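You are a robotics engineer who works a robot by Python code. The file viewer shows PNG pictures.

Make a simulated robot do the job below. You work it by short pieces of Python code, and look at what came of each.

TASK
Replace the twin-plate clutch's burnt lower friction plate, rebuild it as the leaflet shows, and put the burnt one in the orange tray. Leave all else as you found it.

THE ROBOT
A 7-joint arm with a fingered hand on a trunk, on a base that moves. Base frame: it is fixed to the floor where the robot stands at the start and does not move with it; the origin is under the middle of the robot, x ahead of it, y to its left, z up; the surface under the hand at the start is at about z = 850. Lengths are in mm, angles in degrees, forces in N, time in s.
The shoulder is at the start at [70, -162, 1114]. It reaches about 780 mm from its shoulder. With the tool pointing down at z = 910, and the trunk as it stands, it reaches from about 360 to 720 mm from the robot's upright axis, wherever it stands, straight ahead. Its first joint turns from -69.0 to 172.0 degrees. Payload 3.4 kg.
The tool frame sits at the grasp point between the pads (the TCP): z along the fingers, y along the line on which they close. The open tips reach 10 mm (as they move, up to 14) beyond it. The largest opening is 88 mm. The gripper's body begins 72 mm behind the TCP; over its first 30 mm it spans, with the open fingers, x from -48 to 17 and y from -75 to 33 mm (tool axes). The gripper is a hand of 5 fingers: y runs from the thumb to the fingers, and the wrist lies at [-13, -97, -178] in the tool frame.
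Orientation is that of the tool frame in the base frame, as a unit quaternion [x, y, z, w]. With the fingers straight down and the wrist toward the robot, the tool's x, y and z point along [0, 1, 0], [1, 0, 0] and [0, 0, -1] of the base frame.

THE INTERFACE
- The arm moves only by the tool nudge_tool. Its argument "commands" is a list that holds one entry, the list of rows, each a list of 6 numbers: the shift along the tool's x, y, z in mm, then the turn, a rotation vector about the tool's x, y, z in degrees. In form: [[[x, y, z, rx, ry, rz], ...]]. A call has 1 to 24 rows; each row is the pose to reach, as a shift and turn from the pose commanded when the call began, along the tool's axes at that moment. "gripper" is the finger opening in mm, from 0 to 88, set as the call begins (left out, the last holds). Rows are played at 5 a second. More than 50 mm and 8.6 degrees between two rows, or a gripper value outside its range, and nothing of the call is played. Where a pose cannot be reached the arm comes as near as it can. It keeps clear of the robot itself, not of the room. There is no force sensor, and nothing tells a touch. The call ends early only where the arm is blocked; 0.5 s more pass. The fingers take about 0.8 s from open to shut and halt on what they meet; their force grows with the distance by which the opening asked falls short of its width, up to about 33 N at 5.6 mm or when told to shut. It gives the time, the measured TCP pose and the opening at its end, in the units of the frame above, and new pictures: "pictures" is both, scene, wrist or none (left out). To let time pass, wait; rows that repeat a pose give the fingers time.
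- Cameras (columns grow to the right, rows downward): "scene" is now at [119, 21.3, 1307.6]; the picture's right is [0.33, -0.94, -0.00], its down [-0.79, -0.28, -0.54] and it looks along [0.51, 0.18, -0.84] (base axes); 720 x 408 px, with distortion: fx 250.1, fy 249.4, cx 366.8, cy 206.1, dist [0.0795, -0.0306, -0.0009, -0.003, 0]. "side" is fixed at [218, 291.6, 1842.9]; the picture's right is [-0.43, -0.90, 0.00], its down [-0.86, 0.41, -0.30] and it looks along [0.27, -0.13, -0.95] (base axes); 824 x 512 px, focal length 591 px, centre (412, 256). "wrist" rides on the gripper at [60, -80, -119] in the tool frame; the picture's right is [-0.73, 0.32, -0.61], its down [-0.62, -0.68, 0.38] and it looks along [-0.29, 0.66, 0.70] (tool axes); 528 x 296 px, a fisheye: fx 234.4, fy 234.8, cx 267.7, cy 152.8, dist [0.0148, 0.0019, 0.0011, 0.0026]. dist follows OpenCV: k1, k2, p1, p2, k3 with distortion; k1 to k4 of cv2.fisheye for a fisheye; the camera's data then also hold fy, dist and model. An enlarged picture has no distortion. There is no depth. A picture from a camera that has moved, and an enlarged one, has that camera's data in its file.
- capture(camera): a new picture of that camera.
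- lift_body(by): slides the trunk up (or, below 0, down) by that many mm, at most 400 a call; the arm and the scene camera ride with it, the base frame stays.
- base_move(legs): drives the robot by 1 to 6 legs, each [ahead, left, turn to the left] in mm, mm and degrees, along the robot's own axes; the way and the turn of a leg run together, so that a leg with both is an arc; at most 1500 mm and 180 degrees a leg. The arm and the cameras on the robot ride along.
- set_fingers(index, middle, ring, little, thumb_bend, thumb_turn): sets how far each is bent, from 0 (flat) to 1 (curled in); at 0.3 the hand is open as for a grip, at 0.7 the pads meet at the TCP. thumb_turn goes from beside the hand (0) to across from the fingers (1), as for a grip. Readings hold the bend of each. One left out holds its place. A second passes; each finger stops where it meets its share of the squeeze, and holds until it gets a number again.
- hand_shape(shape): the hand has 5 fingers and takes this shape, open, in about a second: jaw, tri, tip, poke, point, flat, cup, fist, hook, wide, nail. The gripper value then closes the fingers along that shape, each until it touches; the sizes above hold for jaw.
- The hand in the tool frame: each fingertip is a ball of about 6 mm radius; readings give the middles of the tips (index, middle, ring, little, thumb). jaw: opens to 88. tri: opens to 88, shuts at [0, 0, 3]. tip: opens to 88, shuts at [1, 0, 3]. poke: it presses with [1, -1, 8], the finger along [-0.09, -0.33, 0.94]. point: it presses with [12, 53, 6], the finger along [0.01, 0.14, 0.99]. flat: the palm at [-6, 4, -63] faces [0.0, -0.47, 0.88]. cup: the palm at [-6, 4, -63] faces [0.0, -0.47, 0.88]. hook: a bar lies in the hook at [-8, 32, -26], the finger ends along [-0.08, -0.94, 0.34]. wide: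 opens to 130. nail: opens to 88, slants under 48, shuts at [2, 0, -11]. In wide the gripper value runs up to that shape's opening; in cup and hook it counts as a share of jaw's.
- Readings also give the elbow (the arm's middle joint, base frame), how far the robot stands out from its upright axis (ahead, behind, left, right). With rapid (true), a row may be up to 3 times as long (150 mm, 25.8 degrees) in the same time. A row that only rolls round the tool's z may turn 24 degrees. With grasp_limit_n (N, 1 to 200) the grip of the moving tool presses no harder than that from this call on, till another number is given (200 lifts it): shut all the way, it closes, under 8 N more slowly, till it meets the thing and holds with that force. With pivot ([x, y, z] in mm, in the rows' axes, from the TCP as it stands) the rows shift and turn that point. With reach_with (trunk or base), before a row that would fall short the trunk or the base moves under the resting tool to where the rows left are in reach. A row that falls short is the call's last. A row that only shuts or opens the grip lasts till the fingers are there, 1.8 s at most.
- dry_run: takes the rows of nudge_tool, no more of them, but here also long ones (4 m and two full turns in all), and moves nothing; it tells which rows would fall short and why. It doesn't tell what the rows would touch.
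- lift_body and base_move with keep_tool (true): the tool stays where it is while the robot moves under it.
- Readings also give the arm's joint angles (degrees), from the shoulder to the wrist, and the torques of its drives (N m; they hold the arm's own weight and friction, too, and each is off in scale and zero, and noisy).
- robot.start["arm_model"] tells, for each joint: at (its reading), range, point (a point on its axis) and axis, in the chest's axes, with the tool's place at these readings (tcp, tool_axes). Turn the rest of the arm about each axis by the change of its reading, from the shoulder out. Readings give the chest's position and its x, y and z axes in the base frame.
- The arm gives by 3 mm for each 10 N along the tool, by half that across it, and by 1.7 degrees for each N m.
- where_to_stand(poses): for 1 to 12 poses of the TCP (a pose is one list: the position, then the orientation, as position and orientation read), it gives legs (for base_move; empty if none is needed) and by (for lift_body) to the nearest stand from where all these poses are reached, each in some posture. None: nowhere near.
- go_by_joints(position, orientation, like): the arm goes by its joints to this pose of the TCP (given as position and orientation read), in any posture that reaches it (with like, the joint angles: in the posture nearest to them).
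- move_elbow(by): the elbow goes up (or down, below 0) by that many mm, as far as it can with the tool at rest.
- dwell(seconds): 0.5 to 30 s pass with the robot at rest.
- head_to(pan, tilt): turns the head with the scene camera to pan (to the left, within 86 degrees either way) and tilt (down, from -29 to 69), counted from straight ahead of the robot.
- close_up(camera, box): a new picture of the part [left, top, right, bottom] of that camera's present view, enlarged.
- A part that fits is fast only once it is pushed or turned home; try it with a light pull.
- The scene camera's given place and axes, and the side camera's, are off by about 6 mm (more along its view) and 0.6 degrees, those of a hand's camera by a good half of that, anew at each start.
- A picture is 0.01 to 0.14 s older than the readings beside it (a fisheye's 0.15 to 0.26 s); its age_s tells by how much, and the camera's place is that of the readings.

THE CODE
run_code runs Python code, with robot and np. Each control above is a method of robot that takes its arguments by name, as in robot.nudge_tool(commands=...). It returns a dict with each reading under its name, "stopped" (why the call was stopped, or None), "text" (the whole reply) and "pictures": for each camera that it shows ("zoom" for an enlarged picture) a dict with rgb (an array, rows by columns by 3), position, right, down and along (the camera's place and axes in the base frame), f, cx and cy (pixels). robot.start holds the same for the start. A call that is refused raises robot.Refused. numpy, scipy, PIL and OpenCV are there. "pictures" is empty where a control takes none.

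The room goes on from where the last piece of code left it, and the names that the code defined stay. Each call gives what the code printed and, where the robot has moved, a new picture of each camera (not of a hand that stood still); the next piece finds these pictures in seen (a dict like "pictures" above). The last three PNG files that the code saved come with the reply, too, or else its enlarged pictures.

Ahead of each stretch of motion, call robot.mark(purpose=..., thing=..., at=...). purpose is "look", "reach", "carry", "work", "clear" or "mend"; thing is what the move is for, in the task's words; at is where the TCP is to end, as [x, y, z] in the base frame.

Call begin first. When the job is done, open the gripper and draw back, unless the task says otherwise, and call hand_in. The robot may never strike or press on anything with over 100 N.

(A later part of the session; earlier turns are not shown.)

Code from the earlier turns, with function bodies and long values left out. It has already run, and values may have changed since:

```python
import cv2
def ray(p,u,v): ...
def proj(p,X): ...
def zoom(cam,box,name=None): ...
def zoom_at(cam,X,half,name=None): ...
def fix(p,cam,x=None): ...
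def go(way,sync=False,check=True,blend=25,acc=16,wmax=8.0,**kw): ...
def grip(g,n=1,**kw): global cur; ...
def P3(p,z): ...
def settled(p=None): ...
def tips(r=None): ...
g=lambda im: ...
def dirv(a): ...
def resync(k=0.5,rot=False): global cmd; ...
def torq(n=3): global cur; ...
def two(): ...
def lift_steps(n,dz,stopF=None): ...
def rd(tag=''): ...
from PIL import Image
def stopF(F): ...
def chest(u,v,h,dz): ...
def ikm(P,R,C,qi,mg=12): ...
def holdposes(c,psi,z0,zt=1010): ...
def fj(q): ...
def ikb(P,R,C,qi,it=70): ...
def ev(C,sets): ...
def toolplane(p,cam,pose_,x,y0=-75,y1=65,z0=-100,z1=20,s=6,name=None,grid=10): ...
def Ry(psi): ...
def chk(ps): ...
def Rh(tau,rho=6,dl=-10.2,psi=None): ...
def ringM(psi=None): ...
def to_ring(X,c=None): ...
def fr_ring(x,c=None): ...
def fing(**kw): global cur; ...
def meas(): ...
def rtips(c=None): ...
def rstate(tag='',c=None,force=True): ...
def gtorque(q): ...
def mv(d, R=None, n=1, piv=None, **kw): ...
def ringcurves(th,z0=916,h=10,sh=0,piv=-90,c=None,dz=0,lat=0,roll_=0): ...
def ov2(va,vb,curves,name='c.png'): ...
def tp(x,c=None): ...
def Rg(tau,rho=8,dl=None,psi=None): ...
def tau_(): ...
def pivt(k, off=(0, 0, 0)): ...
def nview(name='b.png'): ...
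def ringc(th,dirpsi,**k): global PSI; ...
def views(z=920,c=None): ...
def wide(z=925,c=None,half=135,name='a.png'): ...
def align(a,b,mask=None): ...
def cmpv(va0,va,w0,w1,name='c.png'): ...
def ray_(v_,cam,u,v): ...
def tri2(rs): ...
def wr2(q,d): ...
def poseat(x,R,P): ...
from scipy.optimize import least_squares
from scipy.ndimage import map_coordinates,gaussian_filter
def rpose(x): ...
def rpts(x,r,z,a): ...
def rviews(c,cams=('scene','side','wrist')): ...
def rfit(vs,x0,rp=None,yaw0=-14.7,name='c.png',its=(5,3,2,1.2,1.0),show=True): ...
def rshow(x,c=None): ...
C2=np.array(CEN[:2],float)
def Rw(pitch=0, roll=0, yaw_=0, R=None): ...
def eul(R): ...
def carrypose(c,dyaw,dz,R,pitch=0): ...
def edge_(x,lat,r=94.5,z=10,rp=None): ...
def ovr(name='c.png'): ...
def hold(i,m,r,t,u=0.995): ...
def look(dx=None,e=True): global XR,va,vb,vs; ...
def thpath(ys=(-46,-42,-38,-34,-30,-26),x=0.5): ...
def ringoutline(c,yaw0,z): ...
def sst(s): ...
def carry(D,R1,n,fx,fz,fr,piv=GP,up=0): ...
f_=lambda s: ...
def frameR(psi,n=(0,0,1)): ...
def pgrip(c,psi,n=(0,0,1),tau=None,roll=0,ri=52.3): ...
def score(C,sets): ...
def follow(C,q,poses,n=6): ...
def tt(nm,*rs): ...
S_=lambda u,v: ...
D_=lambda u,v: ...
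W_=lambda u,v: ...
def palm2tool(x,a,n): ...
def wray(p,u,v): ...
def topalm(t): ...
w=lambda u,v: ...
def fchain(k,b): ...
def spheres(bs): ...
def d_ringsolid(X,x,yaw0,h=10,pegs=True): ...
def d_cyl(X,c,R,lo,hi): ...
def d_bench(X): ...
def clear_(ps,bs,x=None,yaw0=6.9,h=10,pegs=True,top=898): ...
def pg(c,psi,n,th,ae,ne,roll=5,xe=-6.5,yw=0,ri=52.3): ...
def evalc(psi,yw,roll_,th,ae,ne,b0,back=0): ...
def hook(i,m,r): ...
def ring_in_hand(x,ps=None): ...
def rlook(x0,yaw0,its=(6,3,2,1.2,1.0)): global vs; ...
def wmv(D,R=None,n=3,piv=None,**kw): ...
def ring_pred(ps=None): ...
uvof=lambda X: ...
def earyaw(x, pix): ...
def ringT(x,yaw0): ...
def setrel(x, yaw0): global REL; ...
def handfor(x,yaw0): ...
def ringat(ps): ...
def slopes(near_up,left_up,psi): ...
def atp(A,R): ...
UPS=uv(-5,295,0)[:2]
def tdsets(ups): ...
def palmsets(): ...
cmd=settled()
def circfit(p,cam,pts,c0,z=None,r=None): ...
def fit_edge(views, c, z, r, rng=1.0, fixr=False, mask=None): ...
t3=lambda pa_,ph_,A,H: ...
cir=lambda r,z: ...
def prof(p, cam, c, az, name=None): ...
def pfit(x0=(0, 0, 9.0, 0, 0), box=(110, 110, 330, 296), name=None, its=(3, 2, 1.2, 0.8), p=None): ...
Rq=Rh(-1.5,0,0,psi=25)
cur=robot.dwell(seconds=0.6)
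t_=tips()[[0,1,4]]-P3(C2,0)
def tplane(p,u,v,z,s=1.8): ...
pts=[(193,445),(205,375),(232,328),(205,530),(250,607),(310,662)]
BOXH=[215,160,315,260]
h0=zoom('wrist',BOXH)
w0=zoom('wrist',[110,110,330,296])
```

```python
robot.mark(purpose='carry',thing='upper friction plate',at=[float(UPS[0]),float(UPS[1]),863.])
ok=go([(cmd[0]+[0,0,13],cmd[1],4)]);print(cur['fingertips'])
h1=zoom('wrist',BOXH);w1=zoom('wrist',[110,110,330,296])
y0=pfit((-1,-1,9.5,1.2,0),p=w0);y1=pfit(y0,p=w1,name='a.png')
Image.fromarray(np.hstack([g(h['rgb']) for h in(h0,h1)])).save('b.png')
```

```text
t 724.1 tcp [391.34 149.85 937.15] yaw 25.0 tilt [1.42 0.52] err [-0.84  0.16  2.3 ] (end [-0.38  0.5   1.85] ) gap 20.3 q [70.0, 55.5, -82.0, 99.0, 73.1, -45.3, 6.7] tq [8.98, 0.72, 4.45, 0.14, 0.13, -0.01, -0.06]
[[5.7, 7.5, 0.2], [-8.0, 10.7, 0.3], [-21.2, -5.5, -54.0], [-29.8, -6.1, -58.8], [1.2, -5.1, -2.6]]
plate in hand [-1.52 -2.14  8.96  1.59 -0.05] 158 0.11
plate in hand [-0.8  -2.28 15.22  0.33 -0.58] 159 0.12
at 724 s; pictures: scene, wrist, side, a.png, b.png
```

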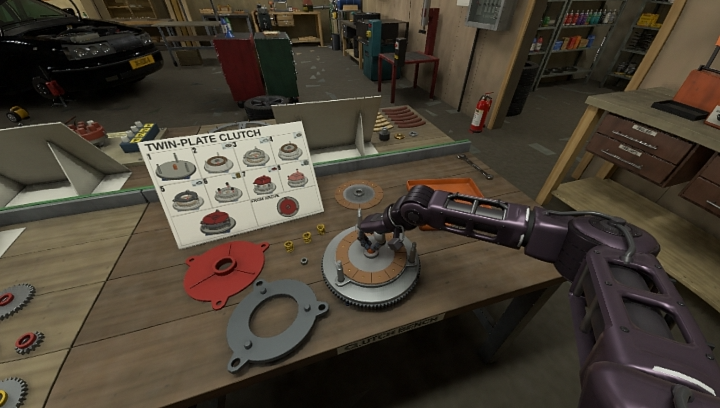

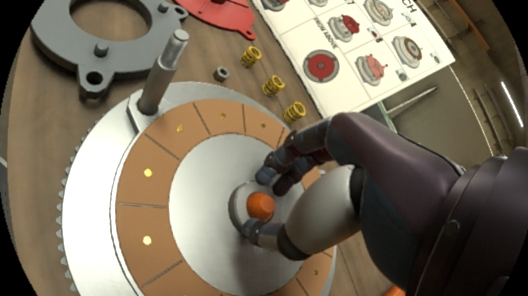

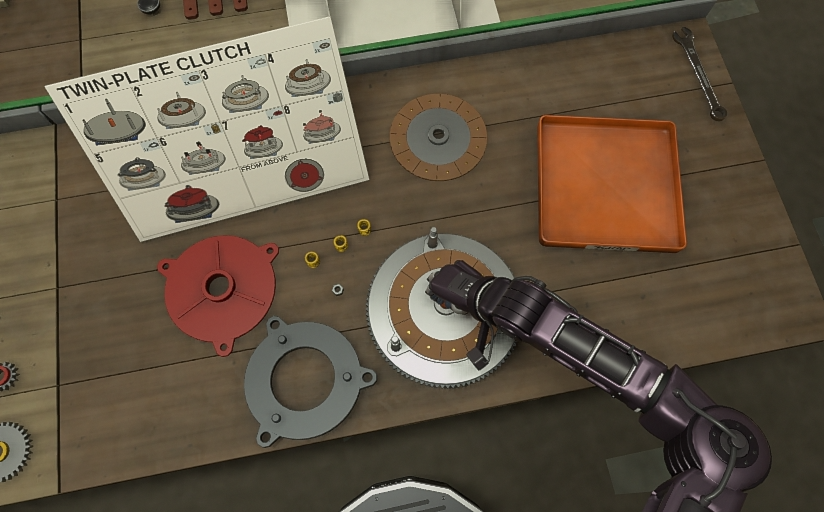

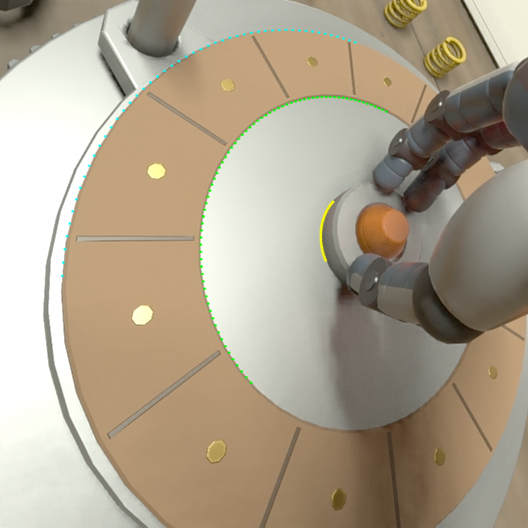

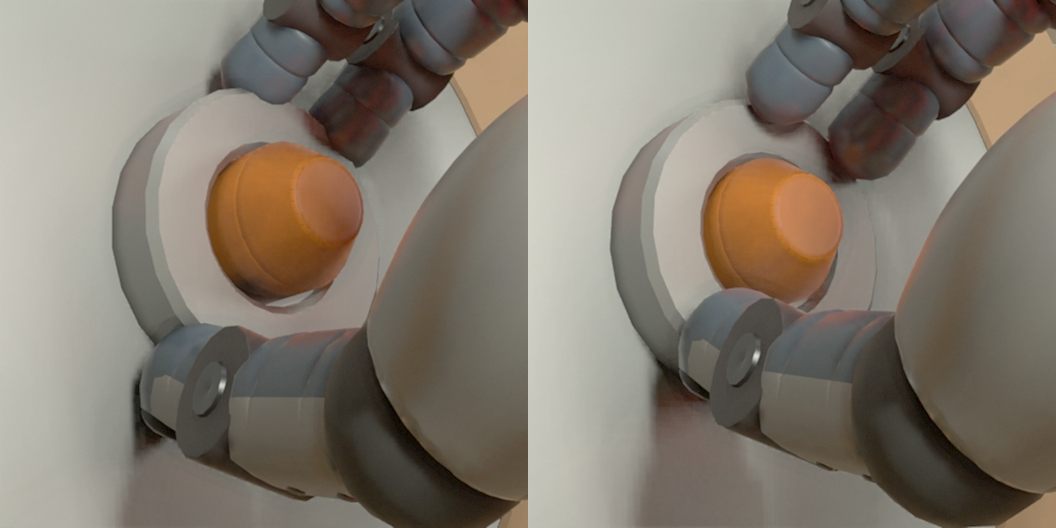

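```python
for nm,u,v,r,z in(('i',466,122,66,3.2),('m',622,240,66,2.4),('t',340,672,88,2.8)):
    X,D=tplane(h0,u,v,z);print(nm,X.round(1),'radius',(r/1.8/h0['f']*D).round(1))
pts=[(287,375),(305,270),(345,208),(410,168),(300,470),(335,545),(680,440)]
for z in(-1,0,1):
    Pp=np.array([tplane(h0,u,v,z)[0][:2] for u,v in pts]);s=least_squares(lambda x:np.linalg.norm(Pp-x[:2],axis=1)-x[2],[0,0,18]);print(z,s.x.round(2),np.abs(s.fun).max().round(2))
print(cur['text'])
z_=zoom('wrist',[245,150,305,210]);Image.fromarray(g(z_['rgb'])).save('a.png')
z_=zoom_at('scene',P3(C2,930),13);Image.fromarray(g(z_['rgb'])).save('b.png')
```

```text
i [ 8.2 20.8  3.2] radius 5.4
m [-9.  20.8  2.4] radius 5.6
t [  0.4 -23.7   2.8] radius 6.4
-1 [-1.33 -1.33 18.41] 0.15
0 [-1.88 -0.7  18.57] 0.15
1 [-2.43 -0.07 18.72] 0.15
time: 724.1
position: [391.8, 150.2, 936.7]
orientation: [0.537, 0.844, 0.008, 0.007]
finger_gap: 20.3
shape: tri
bend: [0.71, 0.68, 1.0, 1.0, 0.62, 1.0]
fingertips: [[5.7, 7.5, 0.2], [-8.0, 10.7, 0.3], [-21.2, -5.5, -54.0], [-29.8, -6.1, -58.8], [1.2, -5.1, -2.6]]
joint angles: [70.0, 55.5, -82.0, 99.0, 73.1, -45.3, 6.7]
joint torques: [8.98, 0.72, 4.45, 0.14, 0.13, -0.01, -0.06]
elbow: [68.0, -3.3, 1146.4]
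joints allow a turn about the tool's z of: [150.0, -70.0]
trunk travel left (down, up): [-698.0, 242.0]
robot x, y, heading: [-90.5, 440.8, -13.7]
stands out: [581.0, 261.0, 261.0, 470.0]
chest position: [-89.4, 441.1, 1213.3]
chest axes: [[0.9717, -0.2362, 0.0008], [0.2362, 0.9717, 0.0019], [-0.0012, -0.0017, 1.0]]
head pan, tilt: [-18.0, 40.0]
at 724 s; pictures: a.png, b.png
```

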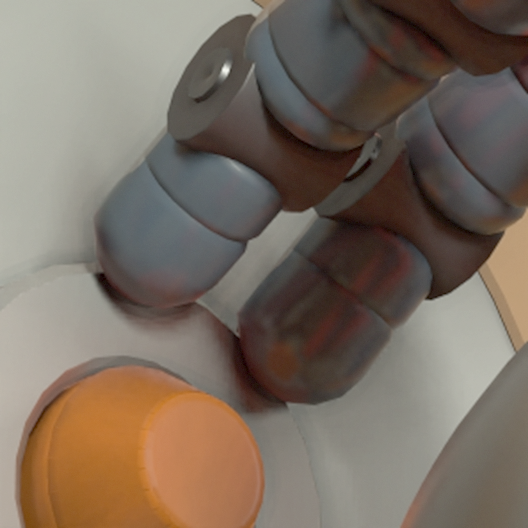

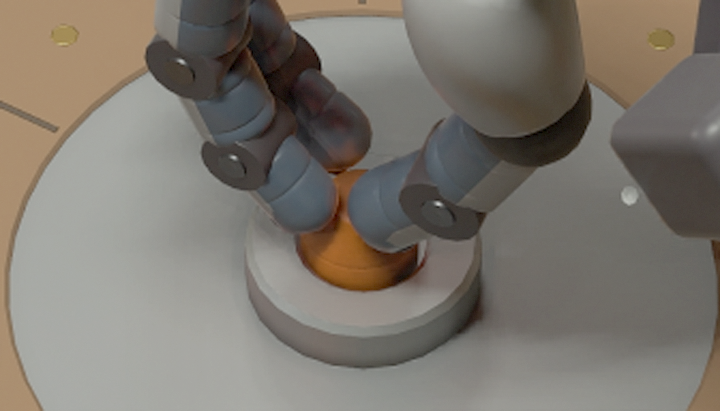

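```python
robot.mark(purpose='mend',thing='upper friction plate',at=[float(C2[0]),float(C2[1]),921.])
Rq=Rh(-1.0,0,0,psi=25)
HC=np.array([393.6,149.0])   # hub centre as the wrist camera and the arm see it
tg=HC+(Ry(25)@np.array([0.0,8.0,0]))[:2]
ok=go([(P3(HC,944),Rq,3)],gripper=70,grasp_limit_n=12)
cur=robot.dwell(seconds=0.5)
resync(0.6)
ok=go([(P3(tg,926),Rq,7)])
print(cur['fingertips']);t_=tips()[[0,1,4]]-P3(C2,0);print(t_.round(1))
y0=pfit((0,-8,11.5,1,0),name='a.png')
```

```text
t 725.3 tcp [395.18 148.97 942.02] yaw 25.0 tilt [0.52 0.41] err [ 1.58 -0.03 -1.98] (end [ 0.2  1.4 -1.9] ) gap 69.2 q [70.9, 55.3, -81.7, 98.9, 74.3, -46.9, 6.4] tq [11.15, 1.13, 5.67, 0.46, 0.1, 0.4, -0.06]
t 726.9 tcp [401.65 151.75 925.02] yaw 25.0 tilt [0.64 0.44] err [ 0.8  -0.63 -0.98] (end [ 0.65 -0.08 -1.4 ] ) gap 69.2 q [69.2, 53.4, -82.1, 96.3, 73.1, -45.0, 5.8] tq [10.63, 1.43, 5.75, 0.7, -0.02, 0.51, 0.02]
[[6.5, 40.9, 3.1], [-7.0, 40.3, 2.6], [-21.2, -5.6, -46.3], [-29.5, -7.0, -52.5], [-0.1, -41.9, 1.8]]
[[ 41.8  25.2 922.5]
 [ 47.   12.7 922.9]
 [-30.4 -15.8 922.7]]
plate in hand [-0.06 -9.06 11.07  1.09 -0.27] 160 0.1
at 727 s; pictures: scene, wrist, side, a.png
```

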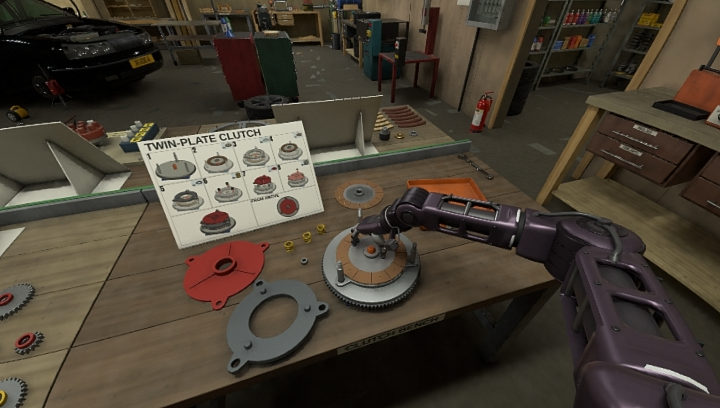

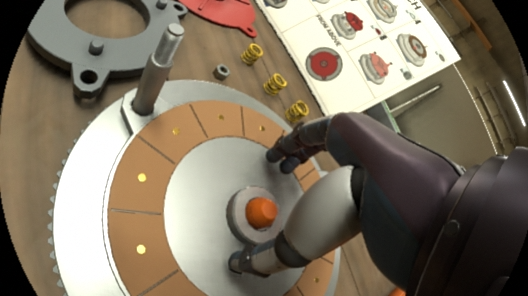

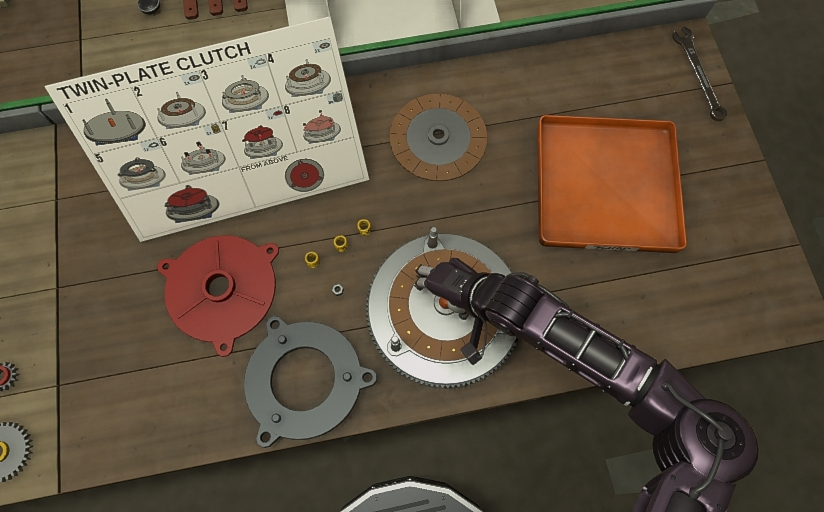

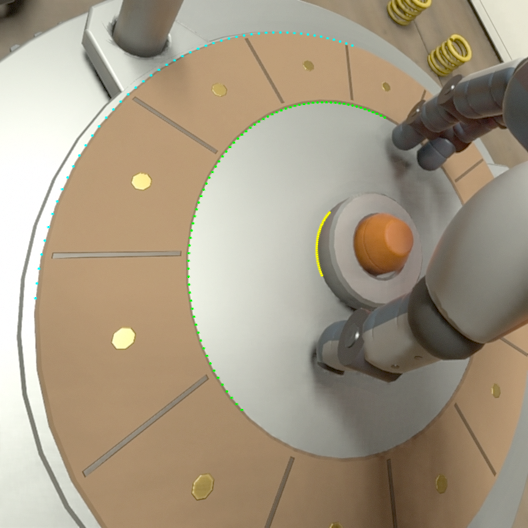

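```python
ok=go([(cmd[0]+[0,0,-3.8],cmd[1],3)])
grip(15,5,grasp_limit_n=12);print((tips()[[0,1,4]]-P3(C2,0)).round(1))
y0=pfit((0,-9,9,1,0));h0=zoom('wrist',BOXH)
robot.mark(purpose='carry',thing='upper friction plate',at=[float(UPS[0]),float(UPS[1]),863.])
ok=go([(cmd[0]+[0,0,11],cmd[1],4)]);print(cur['fingertips'])
y1=pfit(y0,name='a.png');h1=zoom('wrist',BOXH)
Image.fromarray(np.hstack([g(h['rgb']) for h in(h0,h1)])).save('b.png')
```

```text
t 727.6 tcp [400.48 151.58 923.14] yaw 25.1 tilt [0.75 0.34] err [-0.37 -0.8   0.94] (end [-1.45 -0.08  0.8 ] ) gap 69.1 q [68.8, 53.3, -82.1, 96.0, 72.9, -44.6, 5.7] tq [9.78, 1.72, 5.58, 0.3, 0.06, 0.39, -0.01]
t 729.2 tcp [400.12 151.67 923.65] yaw 25.0 tilt [0.44 0.2 ] err [-0.73 -0.71  1.45] (end [-2.65 -0.28  0.9 ] ) gap 32.2 q [69.0, 53.4, -82.2, 96.1, 73.1, -45.0, 5.7] tq [9.75, 0.48, 5.41, 0.45, 0.0, 0.77, -0.01]
tips [[6.9, 18.1, 2.9], [-6.7, 18.0, 3.0], [-20.9, -6.2, -51.1], [-29.8, -6.9, -55.8], [0.7, -28.0, 2.1]]
[[ 19.5  15.8 920.9]
 [ 25.1   3.5 920.8]
 [-19.7  -9.2 921.3]]
plate in hand [ 0.29 -5.8   8.78  0.85 -0.14] 160 0.12
t 730.2 tcp [400.39 151.81 928.93] yaw 25.0 tilt [0.51 0.33] err [-0.46 -0.57 -4.27] (end [-1.65  0.02 -4.5 ] ) gap 30.6 q [69.5, 53.6, -81.8, 96.7, 73.3, -45.9, 6.0] tq [14.96, -0.28, 9.23, 1.61, 0.11, 1.76, 0.07]
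[[6.9, 18.1, 2.9], [-6.7, 18.0, 3.0], [-21.0, -5.5, -54.8], [-31.2, -4.5, -58.7], [0.7, -28.0, 2.1]]
plate in hand [ 0.51 -6.54  9.83  1.11 -0.23] 160 0.12
at 730 s; pictures: scene, wrist, side, a.png, b.png
```

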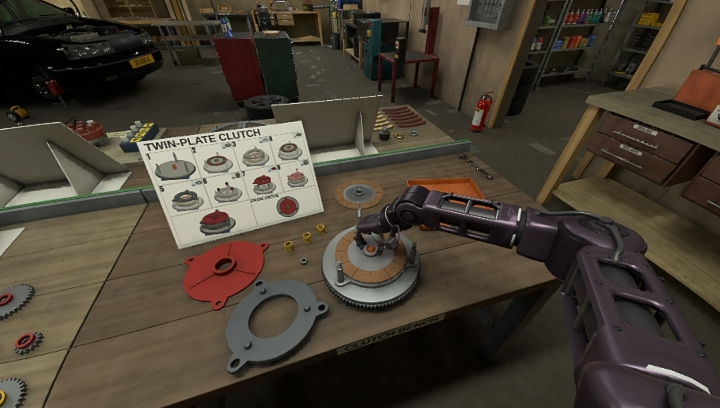

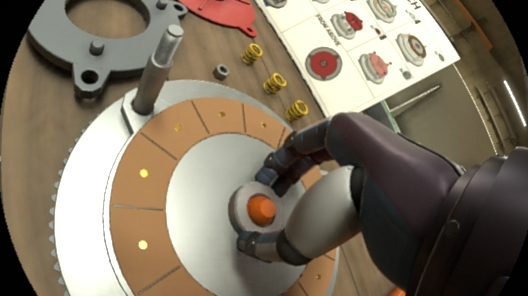

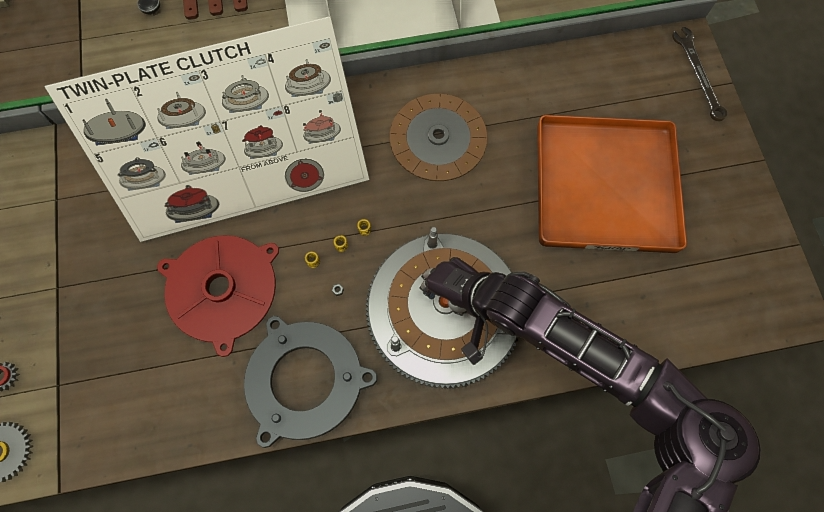

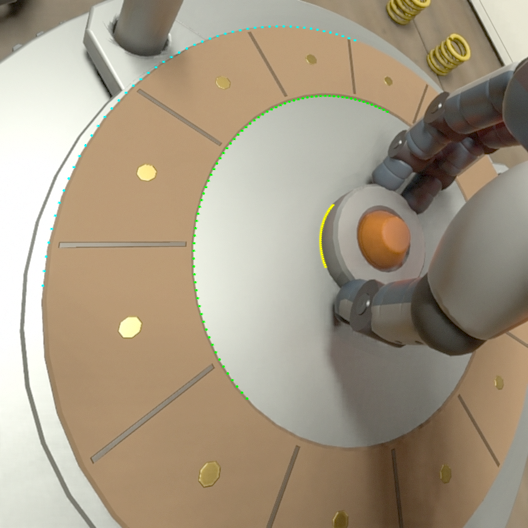

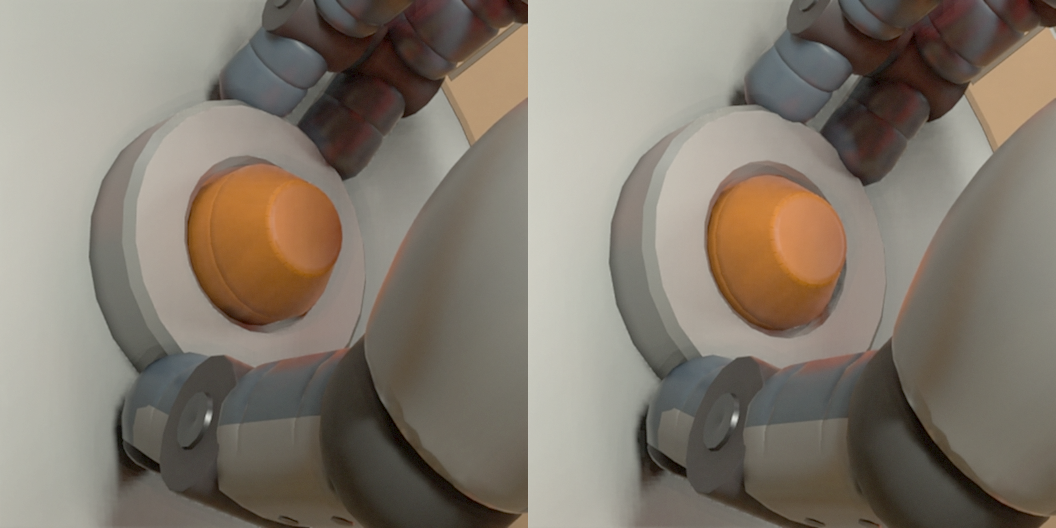

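```python
for k in range(3):
    cur=robot.dwell(seconds=0.5);print(cur['time'],cur['position'],cur['finger_gap'],[cur['fingertips'][j] for j in(0,1,4)],cur['joint torques']);y1=pfit(y1)
    if y1[2]>11.5: break
h2=zoom('wrist',BOXH)
Image.fromarray(np.hstack([g(h['rgb']) for h in(h1,h2)])).save('b.png')
```

```text
730.7 [399.1, 152.5, 928.8] 30.5 [[6.9, 18.1, 2.9], [-6.7, 18.0, 3.0], [0.7, -28.0, 2.1]] [13.96, 0.76, 8.9, 1.61, 0.25, 1.58, 0.06]
plate in hand [ 0.54 -6.75 10.03  1.01  0.02] 158 0.11
731.2 [399.1, 152.5, 928.8] 30.5 [[6.9, 18.1, 2.9], [-6.7, 18.0, 3.0], [0.7, -28.0, 2.1]] [14.22, 0.46, 8.84, 1.39, 0.16, 1.51, 0.08]
plate in hand [ 0.58 -6.61  9.94  1.06  0.52] 159 0.11
731.7 [399.0, 152.5, 928.8] 30.5 [[6.9, 18.1, 2.9], [-6.7, 18.0, 3.0], [0.7, -28.0, 2.1]] [14.28, 0.4, 8.76, 1.47, 0.15, 1.51, 0.1]
plate in hand [ 0.59 -6.63  9.9   1.1   0.52] 158 0.09
at 732 s; pictures: scene, wrist, side, b.png
```

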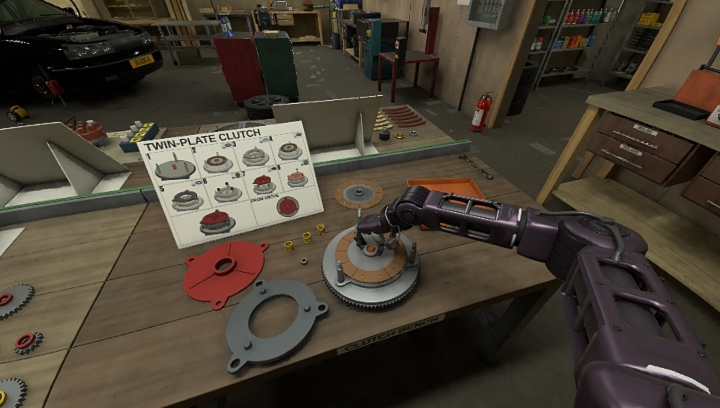

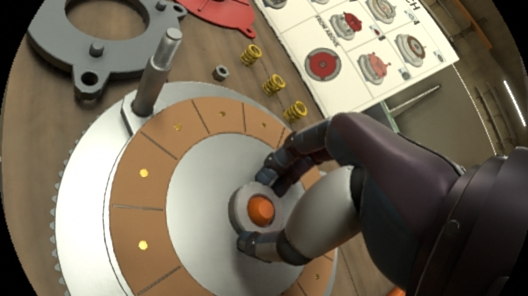

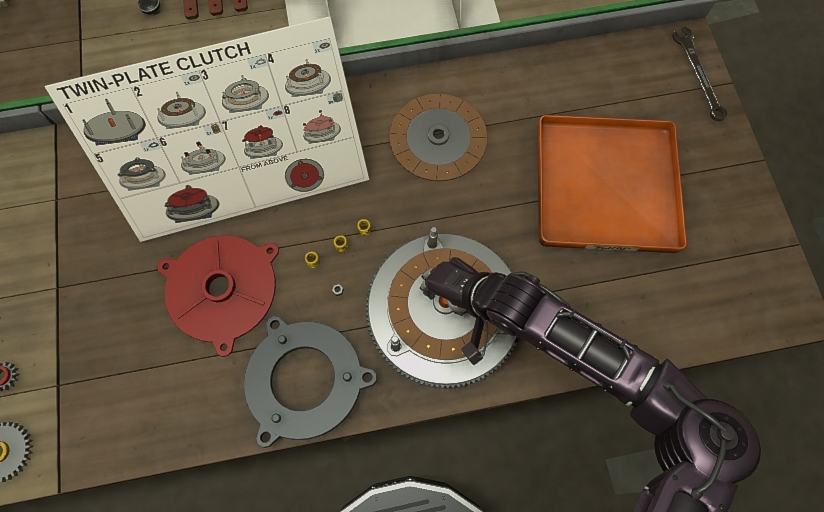

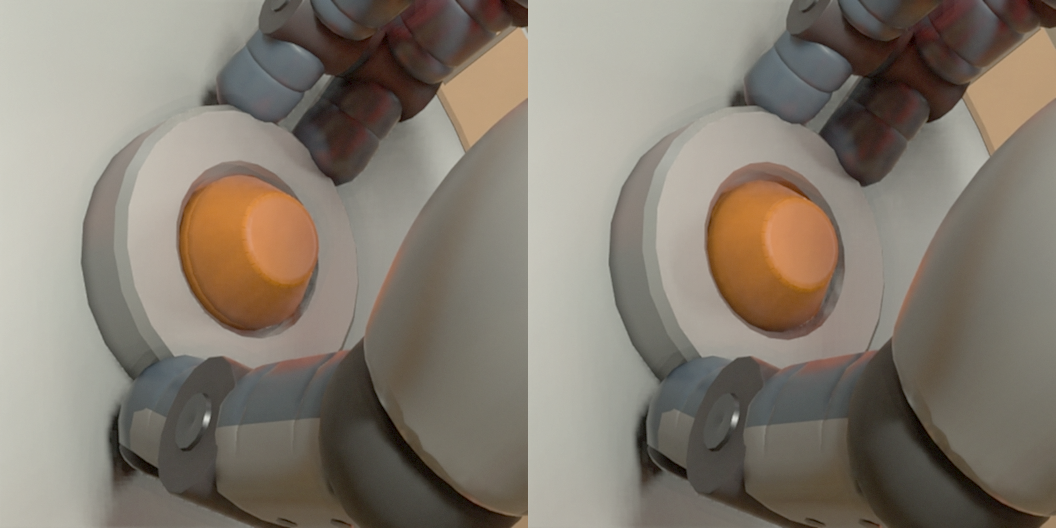

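```python
ok=go([(cmd[0]+[0,0,32],cmd[1],7)],acc=3);print(cur['finger_gap'],[cur['fingertips'][j] for j in(0,1,4)])
y1=pfit(y1,name='a.png');h3=zoom('wrist',BOXH)
Image.fromarray(np.hstack([g(h['rgb']) for h in(h2,h3)])).save('b.png')
```

```text
t 733.0 tcp [400.81 152.89 965.71] yaw 25.0 tilt [0.57 0.43] err [-0.04  0.51  0.51] (end [-0.55  0.52  1.1 ] ) gap 14.2 q [73.0, 54.5, -79.8, 98.9, 75.7, -50.3, 6.5] tq [11.57, 1.66, 6.06, 0.6, 0.13, 0.41, -0.01]
14.2 [[8.1, 13.6, 3.8], [-6.7, 13.7, 4.0], [-0.3, -14.0, 1.8]]
plate in hand [-0.45 -4.8  12.33  1.25  1.75] 101 0.31
at 733 s; pictures: scene, wrist, side, a.png, b.png
```

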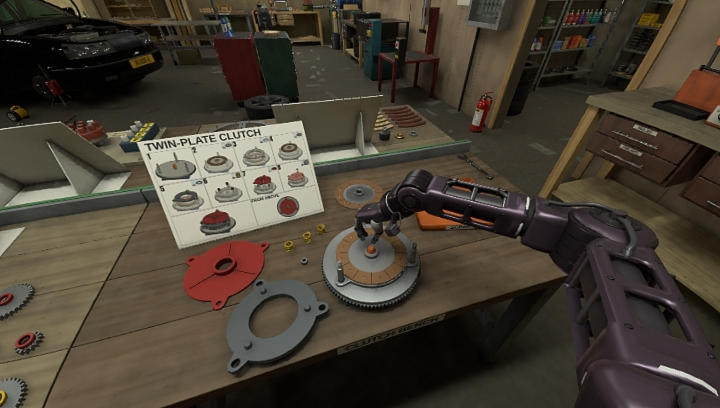

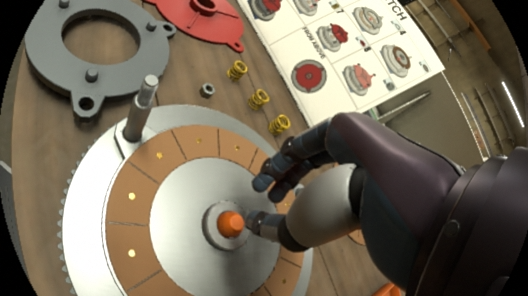

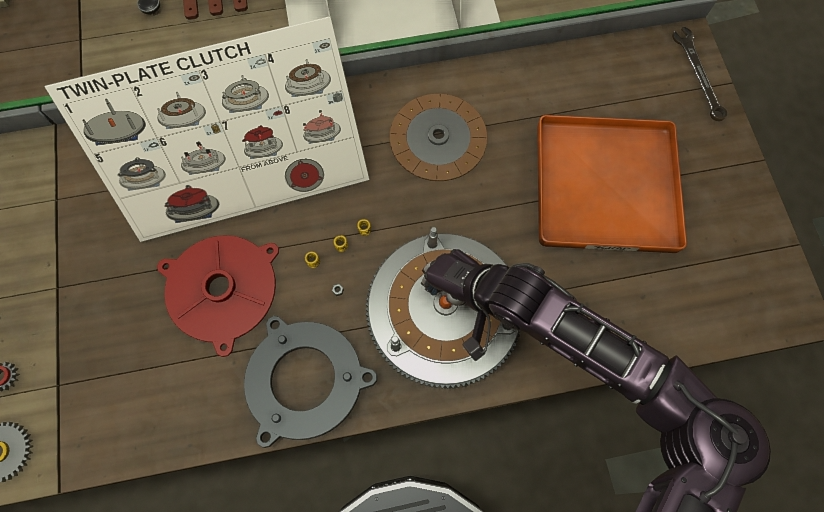

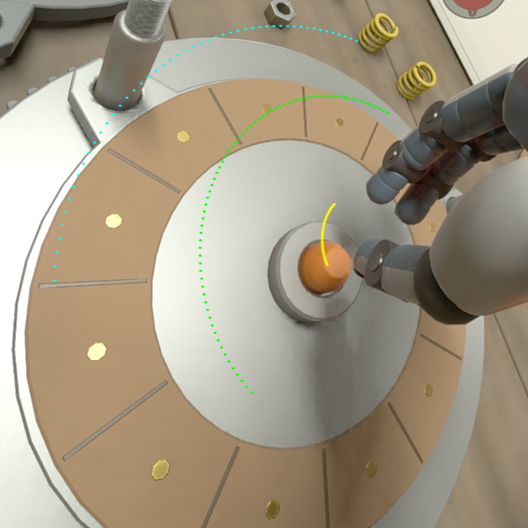

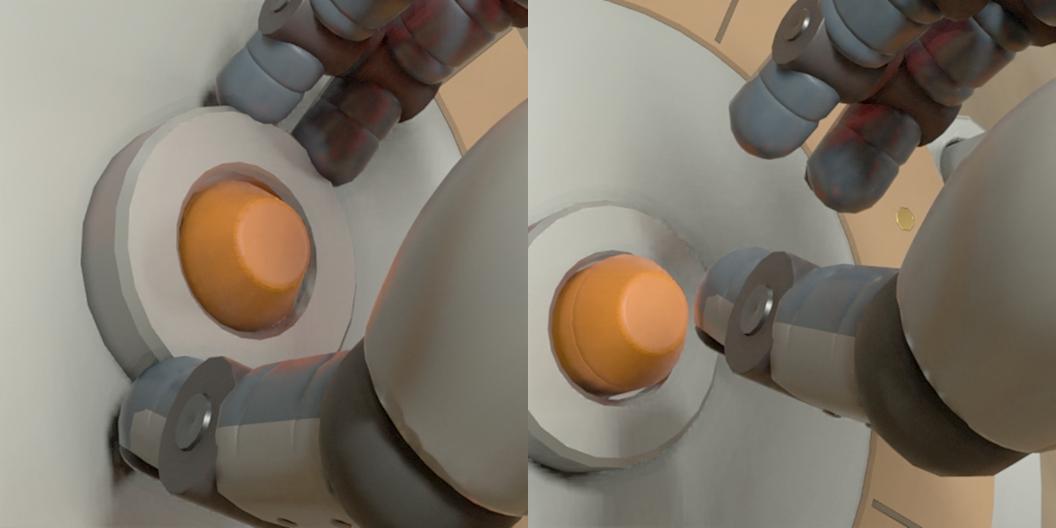

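```python
robot.mark(purpose='mend',thing='upper friction plate',at=[float(C2[0]),float(C2[1]),921.])
tg=HC+(Ry(25)@np.array([0.0,10.0,0]))[:2]
ok=go([(P3(tg,945),Rq,5,3),(P3(tg,926),Rq,6)],gripper=72,grasp_limit_n=17)
y0=pfit((0,-11,11.5,1,0))
d_=cmd[1]@np.array([y0[0]+0.2,y0[1]+11.5,0]);d_[2]=-(y0[2]-8.9)-1.8
ok=go([(cmd[0]+d_,cmd[1],3)])
grip(10,5,grasp_limit_n=17);print((tips()[[0,1,4]]-P3(C2,0)).round(1))
y0=pfit((0,-9,9,1,0));h0=zoom('wrist',BOXH)
Image.fromarray(cv2.resize(g(h0['rgb']),None,fx=1.8,fy=1.8,interpolation=cv2.INTER_CUBIC)).save('b.png')
a=zoom_at('scene',P3(C2,922),13);Image.fromarray(g(a['rgb'])).save('a.png')
```

```text
t 735.0 tcp [402.23 153.8  926.05] yaw 25.0 tilt [0.59 0.38] err [-0.44  0.57  0.05] (end [-0.76  1.07 -0.5 ] ) gap 72.5 q [69.4, 53.1, -82.3, 96.1, 73.0, -45.0, 6.1] tq [10.9, 0.97, 5.9, 0.58, 0.01, 0.42, 0.04]
plate in hand [ -0.42 -10.72  13.24   1.06  -0.29] 160 0.12
t 736.0 tcp [403.28 154.1  921.86] yaw 25.1 tilt [0.79 0.49] err [-0.18  0.74  1.99] (end [-0.76  1.65  1.74] ) gap 72.1 q [68.9, 52.8, -82.4, 95.5, 72.8, -44.4, 5.8] tq [10.03, 2.14, 4.87, 0.56, 0.01, 0.07, 0.04]
t 737.6 tcp [400.99 153.   923.6 ] yaw 24.9 tilt [0.38 0.35] err [-2.47 -0.36  3.74] (end [-3.36  0.35  2.14] ) gap 29.9 q [69.1, 52.8, -82.4, 95.5, 73.0, -44.9, 5.8] tq [9.59, -0.06, 5.1, 0.47, -0.04, 0.8, 0.01]
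tips [[7.9, 14.4, 2.4], [-7.7, 14.6, 2.4], [-21.2, -6.0, -49.9], [-30.5, -7.1, -54.8], [0.4, -29.3, 2.4]]
[[ 16.6  16.5 921.4]
 [ 23.3   2.5 921.3]
 [-19.9  -8.7 921. ]]
plate in hand [-0.17 -8.    8.58  0.83 -0.13] 158 0.12
at 738 s; pictures: scene, wrist, side, b.png, a.png
```

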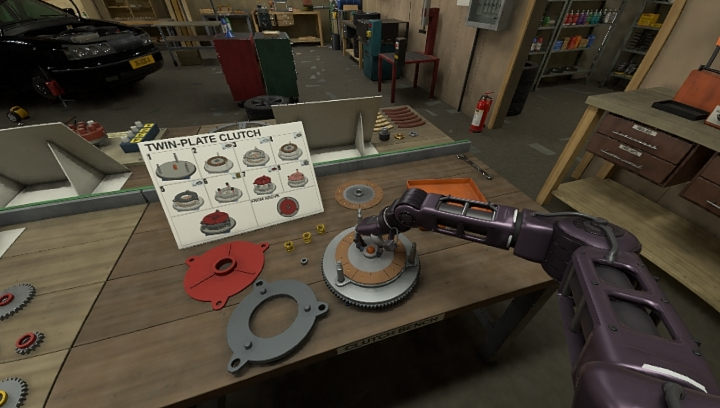

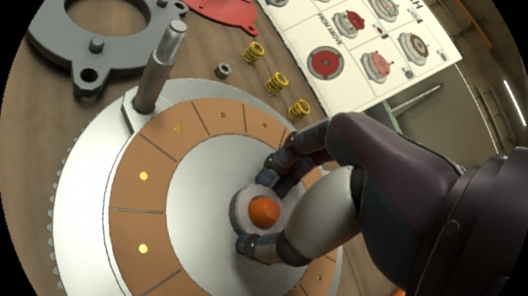

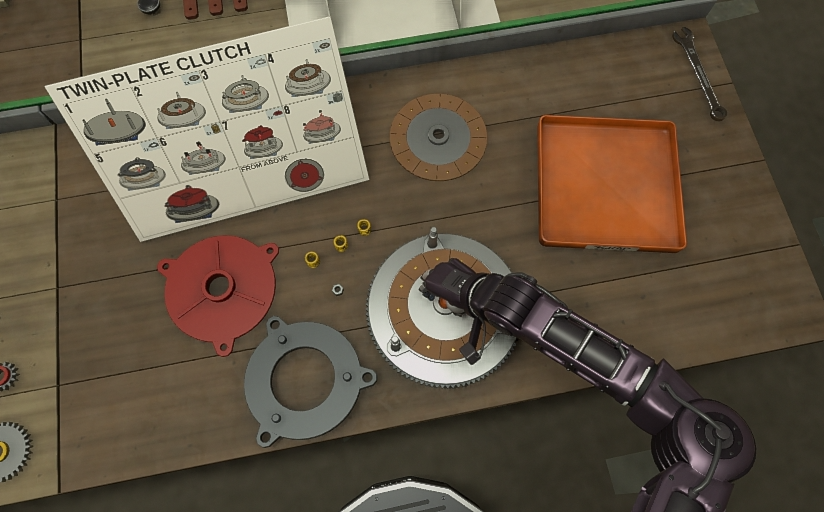

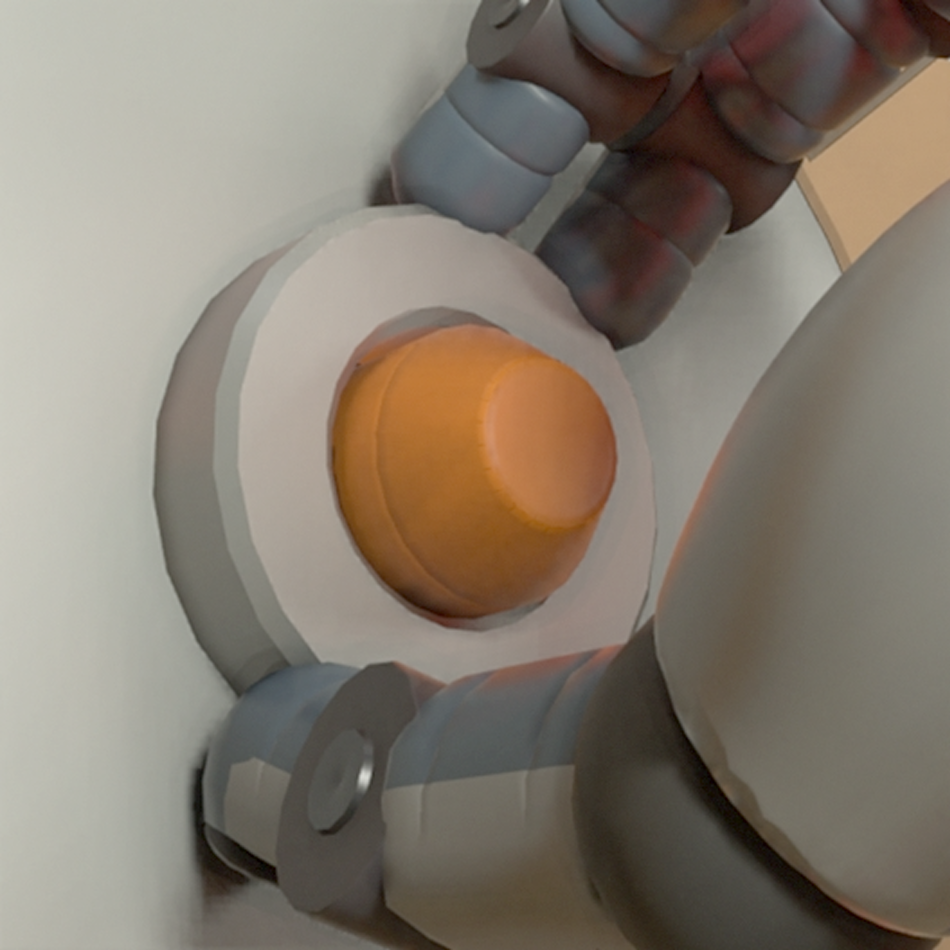

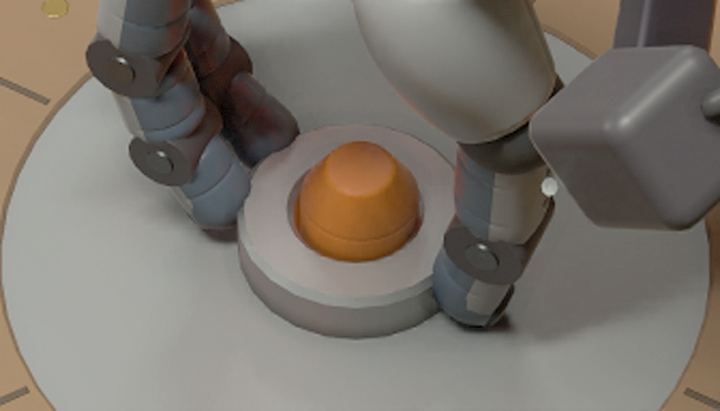

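```python
robot.mark(purpose='carry',thing='upper friction plate',at=[float(UPS[0]),float(UPS[1]),863.])
sh=Ry(25)@np.array([0,-5.0,0])
ok=go([(cmd[0]+sh+[0,0,3],cmd[1],2.5,1),(cmd[0]+sh+[0,0,14],cmd[1],3)],acc=3);print(cur['finger_gap'],[cur['fingertips'][j] for j in(0,1,4)])
y1=pfit(y0,name='a.png');h1=zoom('wrist',BOXH)
Image.fromarray(np.hstack([g(h['rgb']) for h in(h0,h1)])).save('b.png')
```

```text
t 739.4 tcp [397.73 150.23 935.69] yaw 25.0 tilt [0.89 0.31] err [-1.2  -1.01  1.83] (end [-3.33  0.16  1.94] ) gap 16.2 q [69.9, 54.4, -81.6, 97.6, 73.4, -45.9, 6.2] tq [8.55, 0.82, 5.07, 0.7, 0.22, 0.53, 0.05]
16.2 [[6.2, 4.6, 1.2], [-8.0, 6.6, -0.2], [1.4, -12.4, 1.0]]
plate in hand [  1.59  -7.31   0.67  -2.34 -12.65] 122 0.13
at 739 s; pictures: scene, wrist, side, a.png, b.png
```

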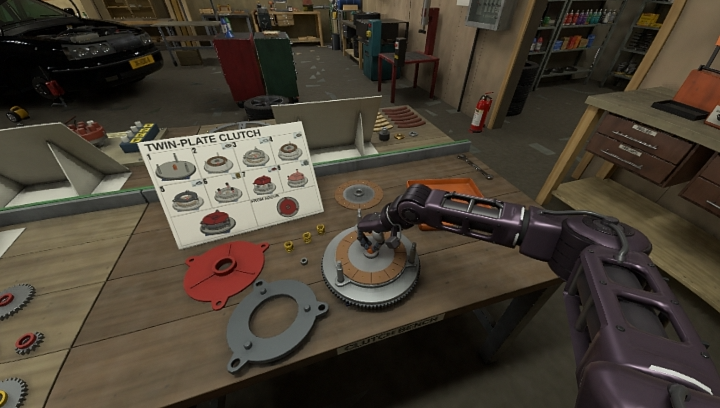

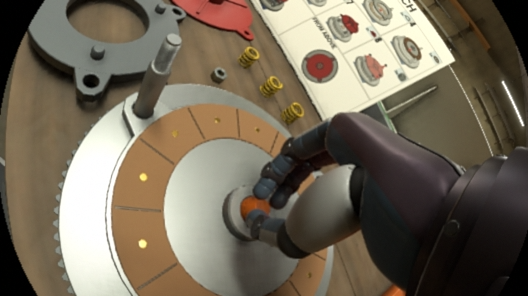

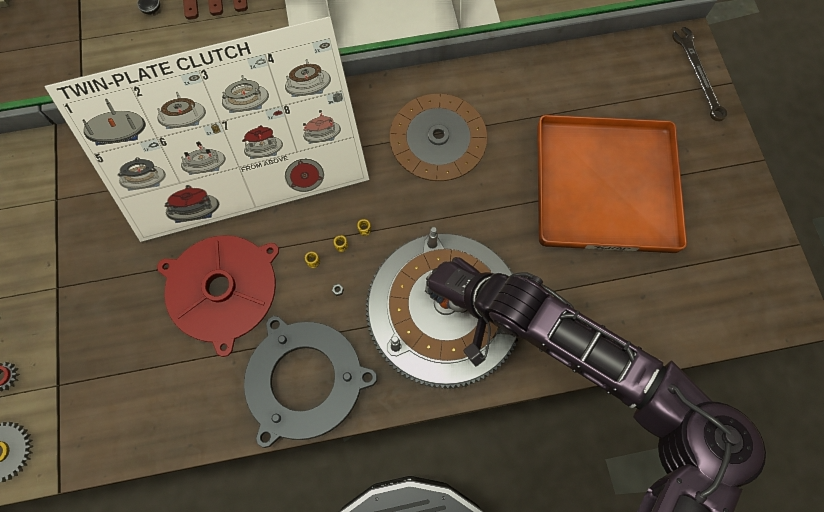

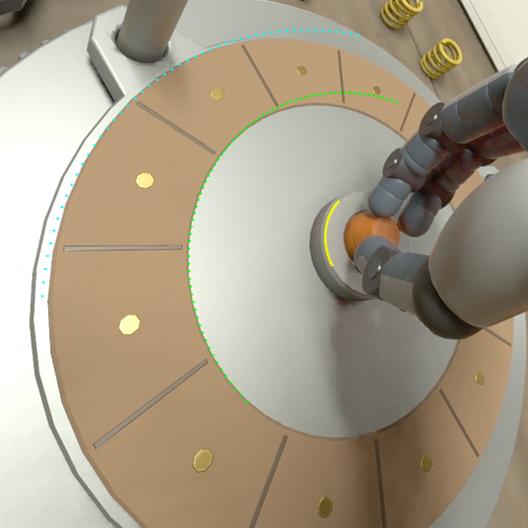

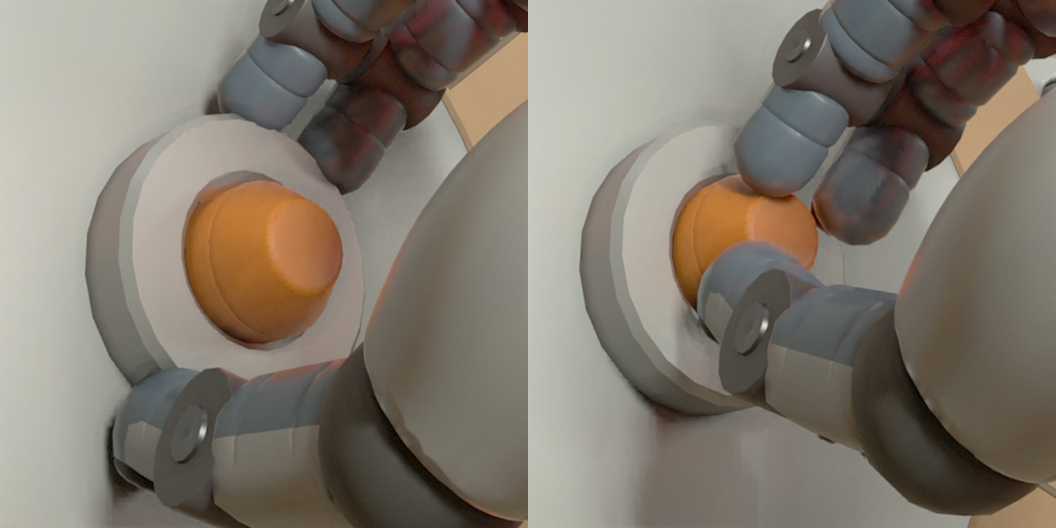

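```python
pr=P3(C2+93*dirv(160)[:2],913);z1=zoom_at('scene',pr,7);Image.fromarray(g(z1['rgb'])).save('a.png')
z2=zoom_at('scene',P3(np.array([699.9,8])+91*dirv(150)[:2],853),6);Image.fromarray(g(z2['rgb'])).save('b.png')
z3=zoom('wrist',[85,170,145,230]);Image.fromarray(g(z3['rgb'])).save('c.png')
def prof2(p,cam,c,r,z0,z1,thr=.5):
    q=fix(p,cam);d=q['position'][:2]-np.array(c);d/=np.linalg.norm(d);zs=np.arange(z0,z1,.1);L=p['rgb'].astype(float);out=0
    for t in np.radians(np.linspace(-1.5,1.5,13)):
        e=np.array([d[0]*np.cos(t)-d[1]*np.sin(t),d[0]*np.sin(t)+d[1]*np.cos(t)]);u=proj(q,np.c_[np.tile(np.array(c)+r*e,(len(zs),1)),zs]);out=out+np.stack([map_coordinates(L[...,k],[u[:,1],u[:,0]],order=1) for k in range(3)],1)/13
    gr=np.linalg.norm(np.gradient(gaussian_filter(out,(1.5,0)),axis=0),axis=1);pk=[i for i in range(2,len(zs)-2) if gr[i]==gr[max(0,i-4):i+5].max() and gr[i]>thr]
    v=q['position']-np.array([*(np.array(c)+r*d),(z0+z1)/2]);print(cam,'elev %.0f'%np.degrees(np.arctan2(v[2],np.hypot(*v[:2]))),[(float(round(zs[i],1)),float(round(gr[i],1))) for i in pk])
prof2(z1,'scene',C2,91.5,885,925);prof2(z2,'scene',(699.9,8),91.5,843,865)
```

```text
scene elev 58 [(892.0, 11.8), (894.7, 1.1), (896.7, 11.3), (904.3, 7.8), (906.5, 7.9), (910.9, 10.0), (914.5, 11.8), (916.5, 3.3), (918.2, 2.8)]
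scene elev 41 [(843.6, 12.2), (844.4, 12.8), (845.5, 12.9), (846.4, 18.7), (848.3, 20.7), (850.3, 12.3), (858.6, 9.1)]
at 739 s; pictures: a.png, b.png, c.png
```

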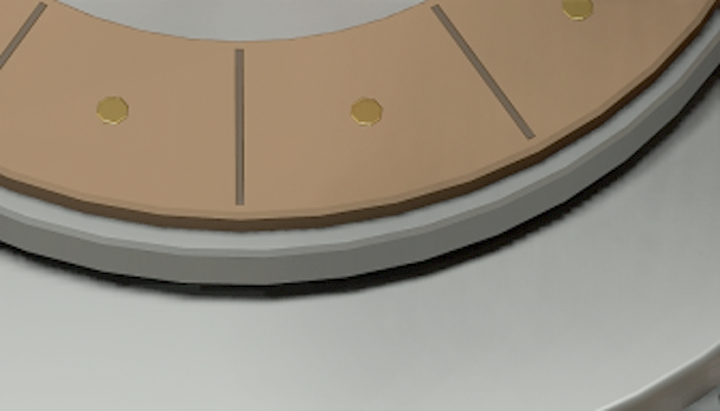

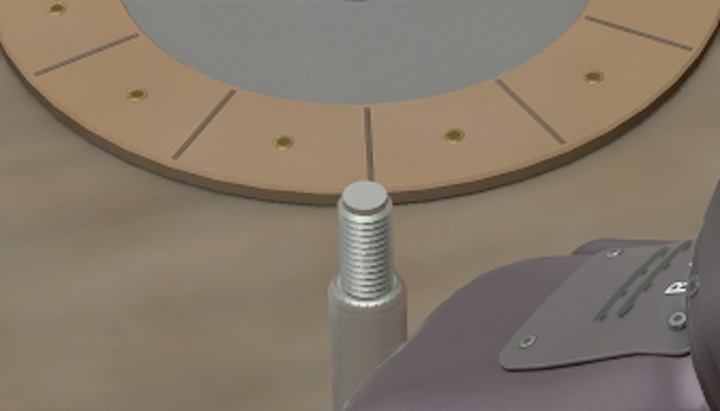

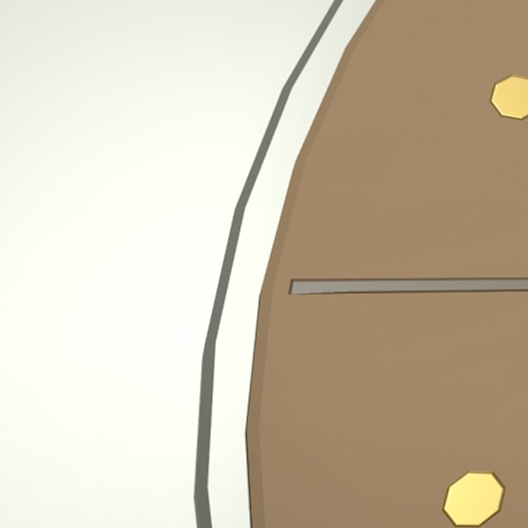

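```python
robot.mark(purpose='mend',thing='upper friction plate',at=[float(C2[0]),float(C2[1]),921.])
ok=go([(P3(HC,944),Rq,4)],gripper=50,grasp_limit_n=15)
cur=robot.hand_shape(shape='tip')
resync(0.6)
ok=go([(P3(HC,927),Rq,5)],gripper=54)
print(cur['fingertips'])
y0=pfit((0,-1,12.5,1,0))
h0=zoom('wrist',[215,140,325,270]);Image.fromarray(cv2.resize(g(h0['rgb']),None,fx=1.8,fy=1.8,interpolation=cv2.INTER_CUBIC)).save('b.png')
```

```text
t 740.6 tcp [392.52 148.78 945.19] yaw 24.9 tilt [0.79 0.42] err [-1.08 -0.22  1.19] (end [-1.7  0.7  0.8] ) gap 46.1 q [70.5, 55.6, -81.2, 99.3, 74.0, -46.9, 6.5] tq [10.93, 1.24, 6.03, 0.48, 0.15, 0.48, -0.04]
t 743.4 tcp [393.35 149.99 927.08] yaw 24.9 tilt [0.75 0.55] err [-0.25  0.99  0.08] (end [ 0.2 -0.5 -0.4] ) gap 54.0 q [68.6, 54.9, -81.6, 97.9, 72.9, -44.9, 6.0] tq [11.39, 1.24, 6.03, 0.88, 0.05, 0.35, 0.01]
[[-0.5, 32.2, 2.3], [-8.6, -3.7, -40.0], [-21.6, -5.5, -46.5], [-31.2, -6.7, -51.9], [-0.4, -32.9, 2.9]]
plate in hand [ 0.   -1.33 12.23  1.29 -0.31] 159 0.12
at 743 s; pictures: scene, wrist, side, b.png
```

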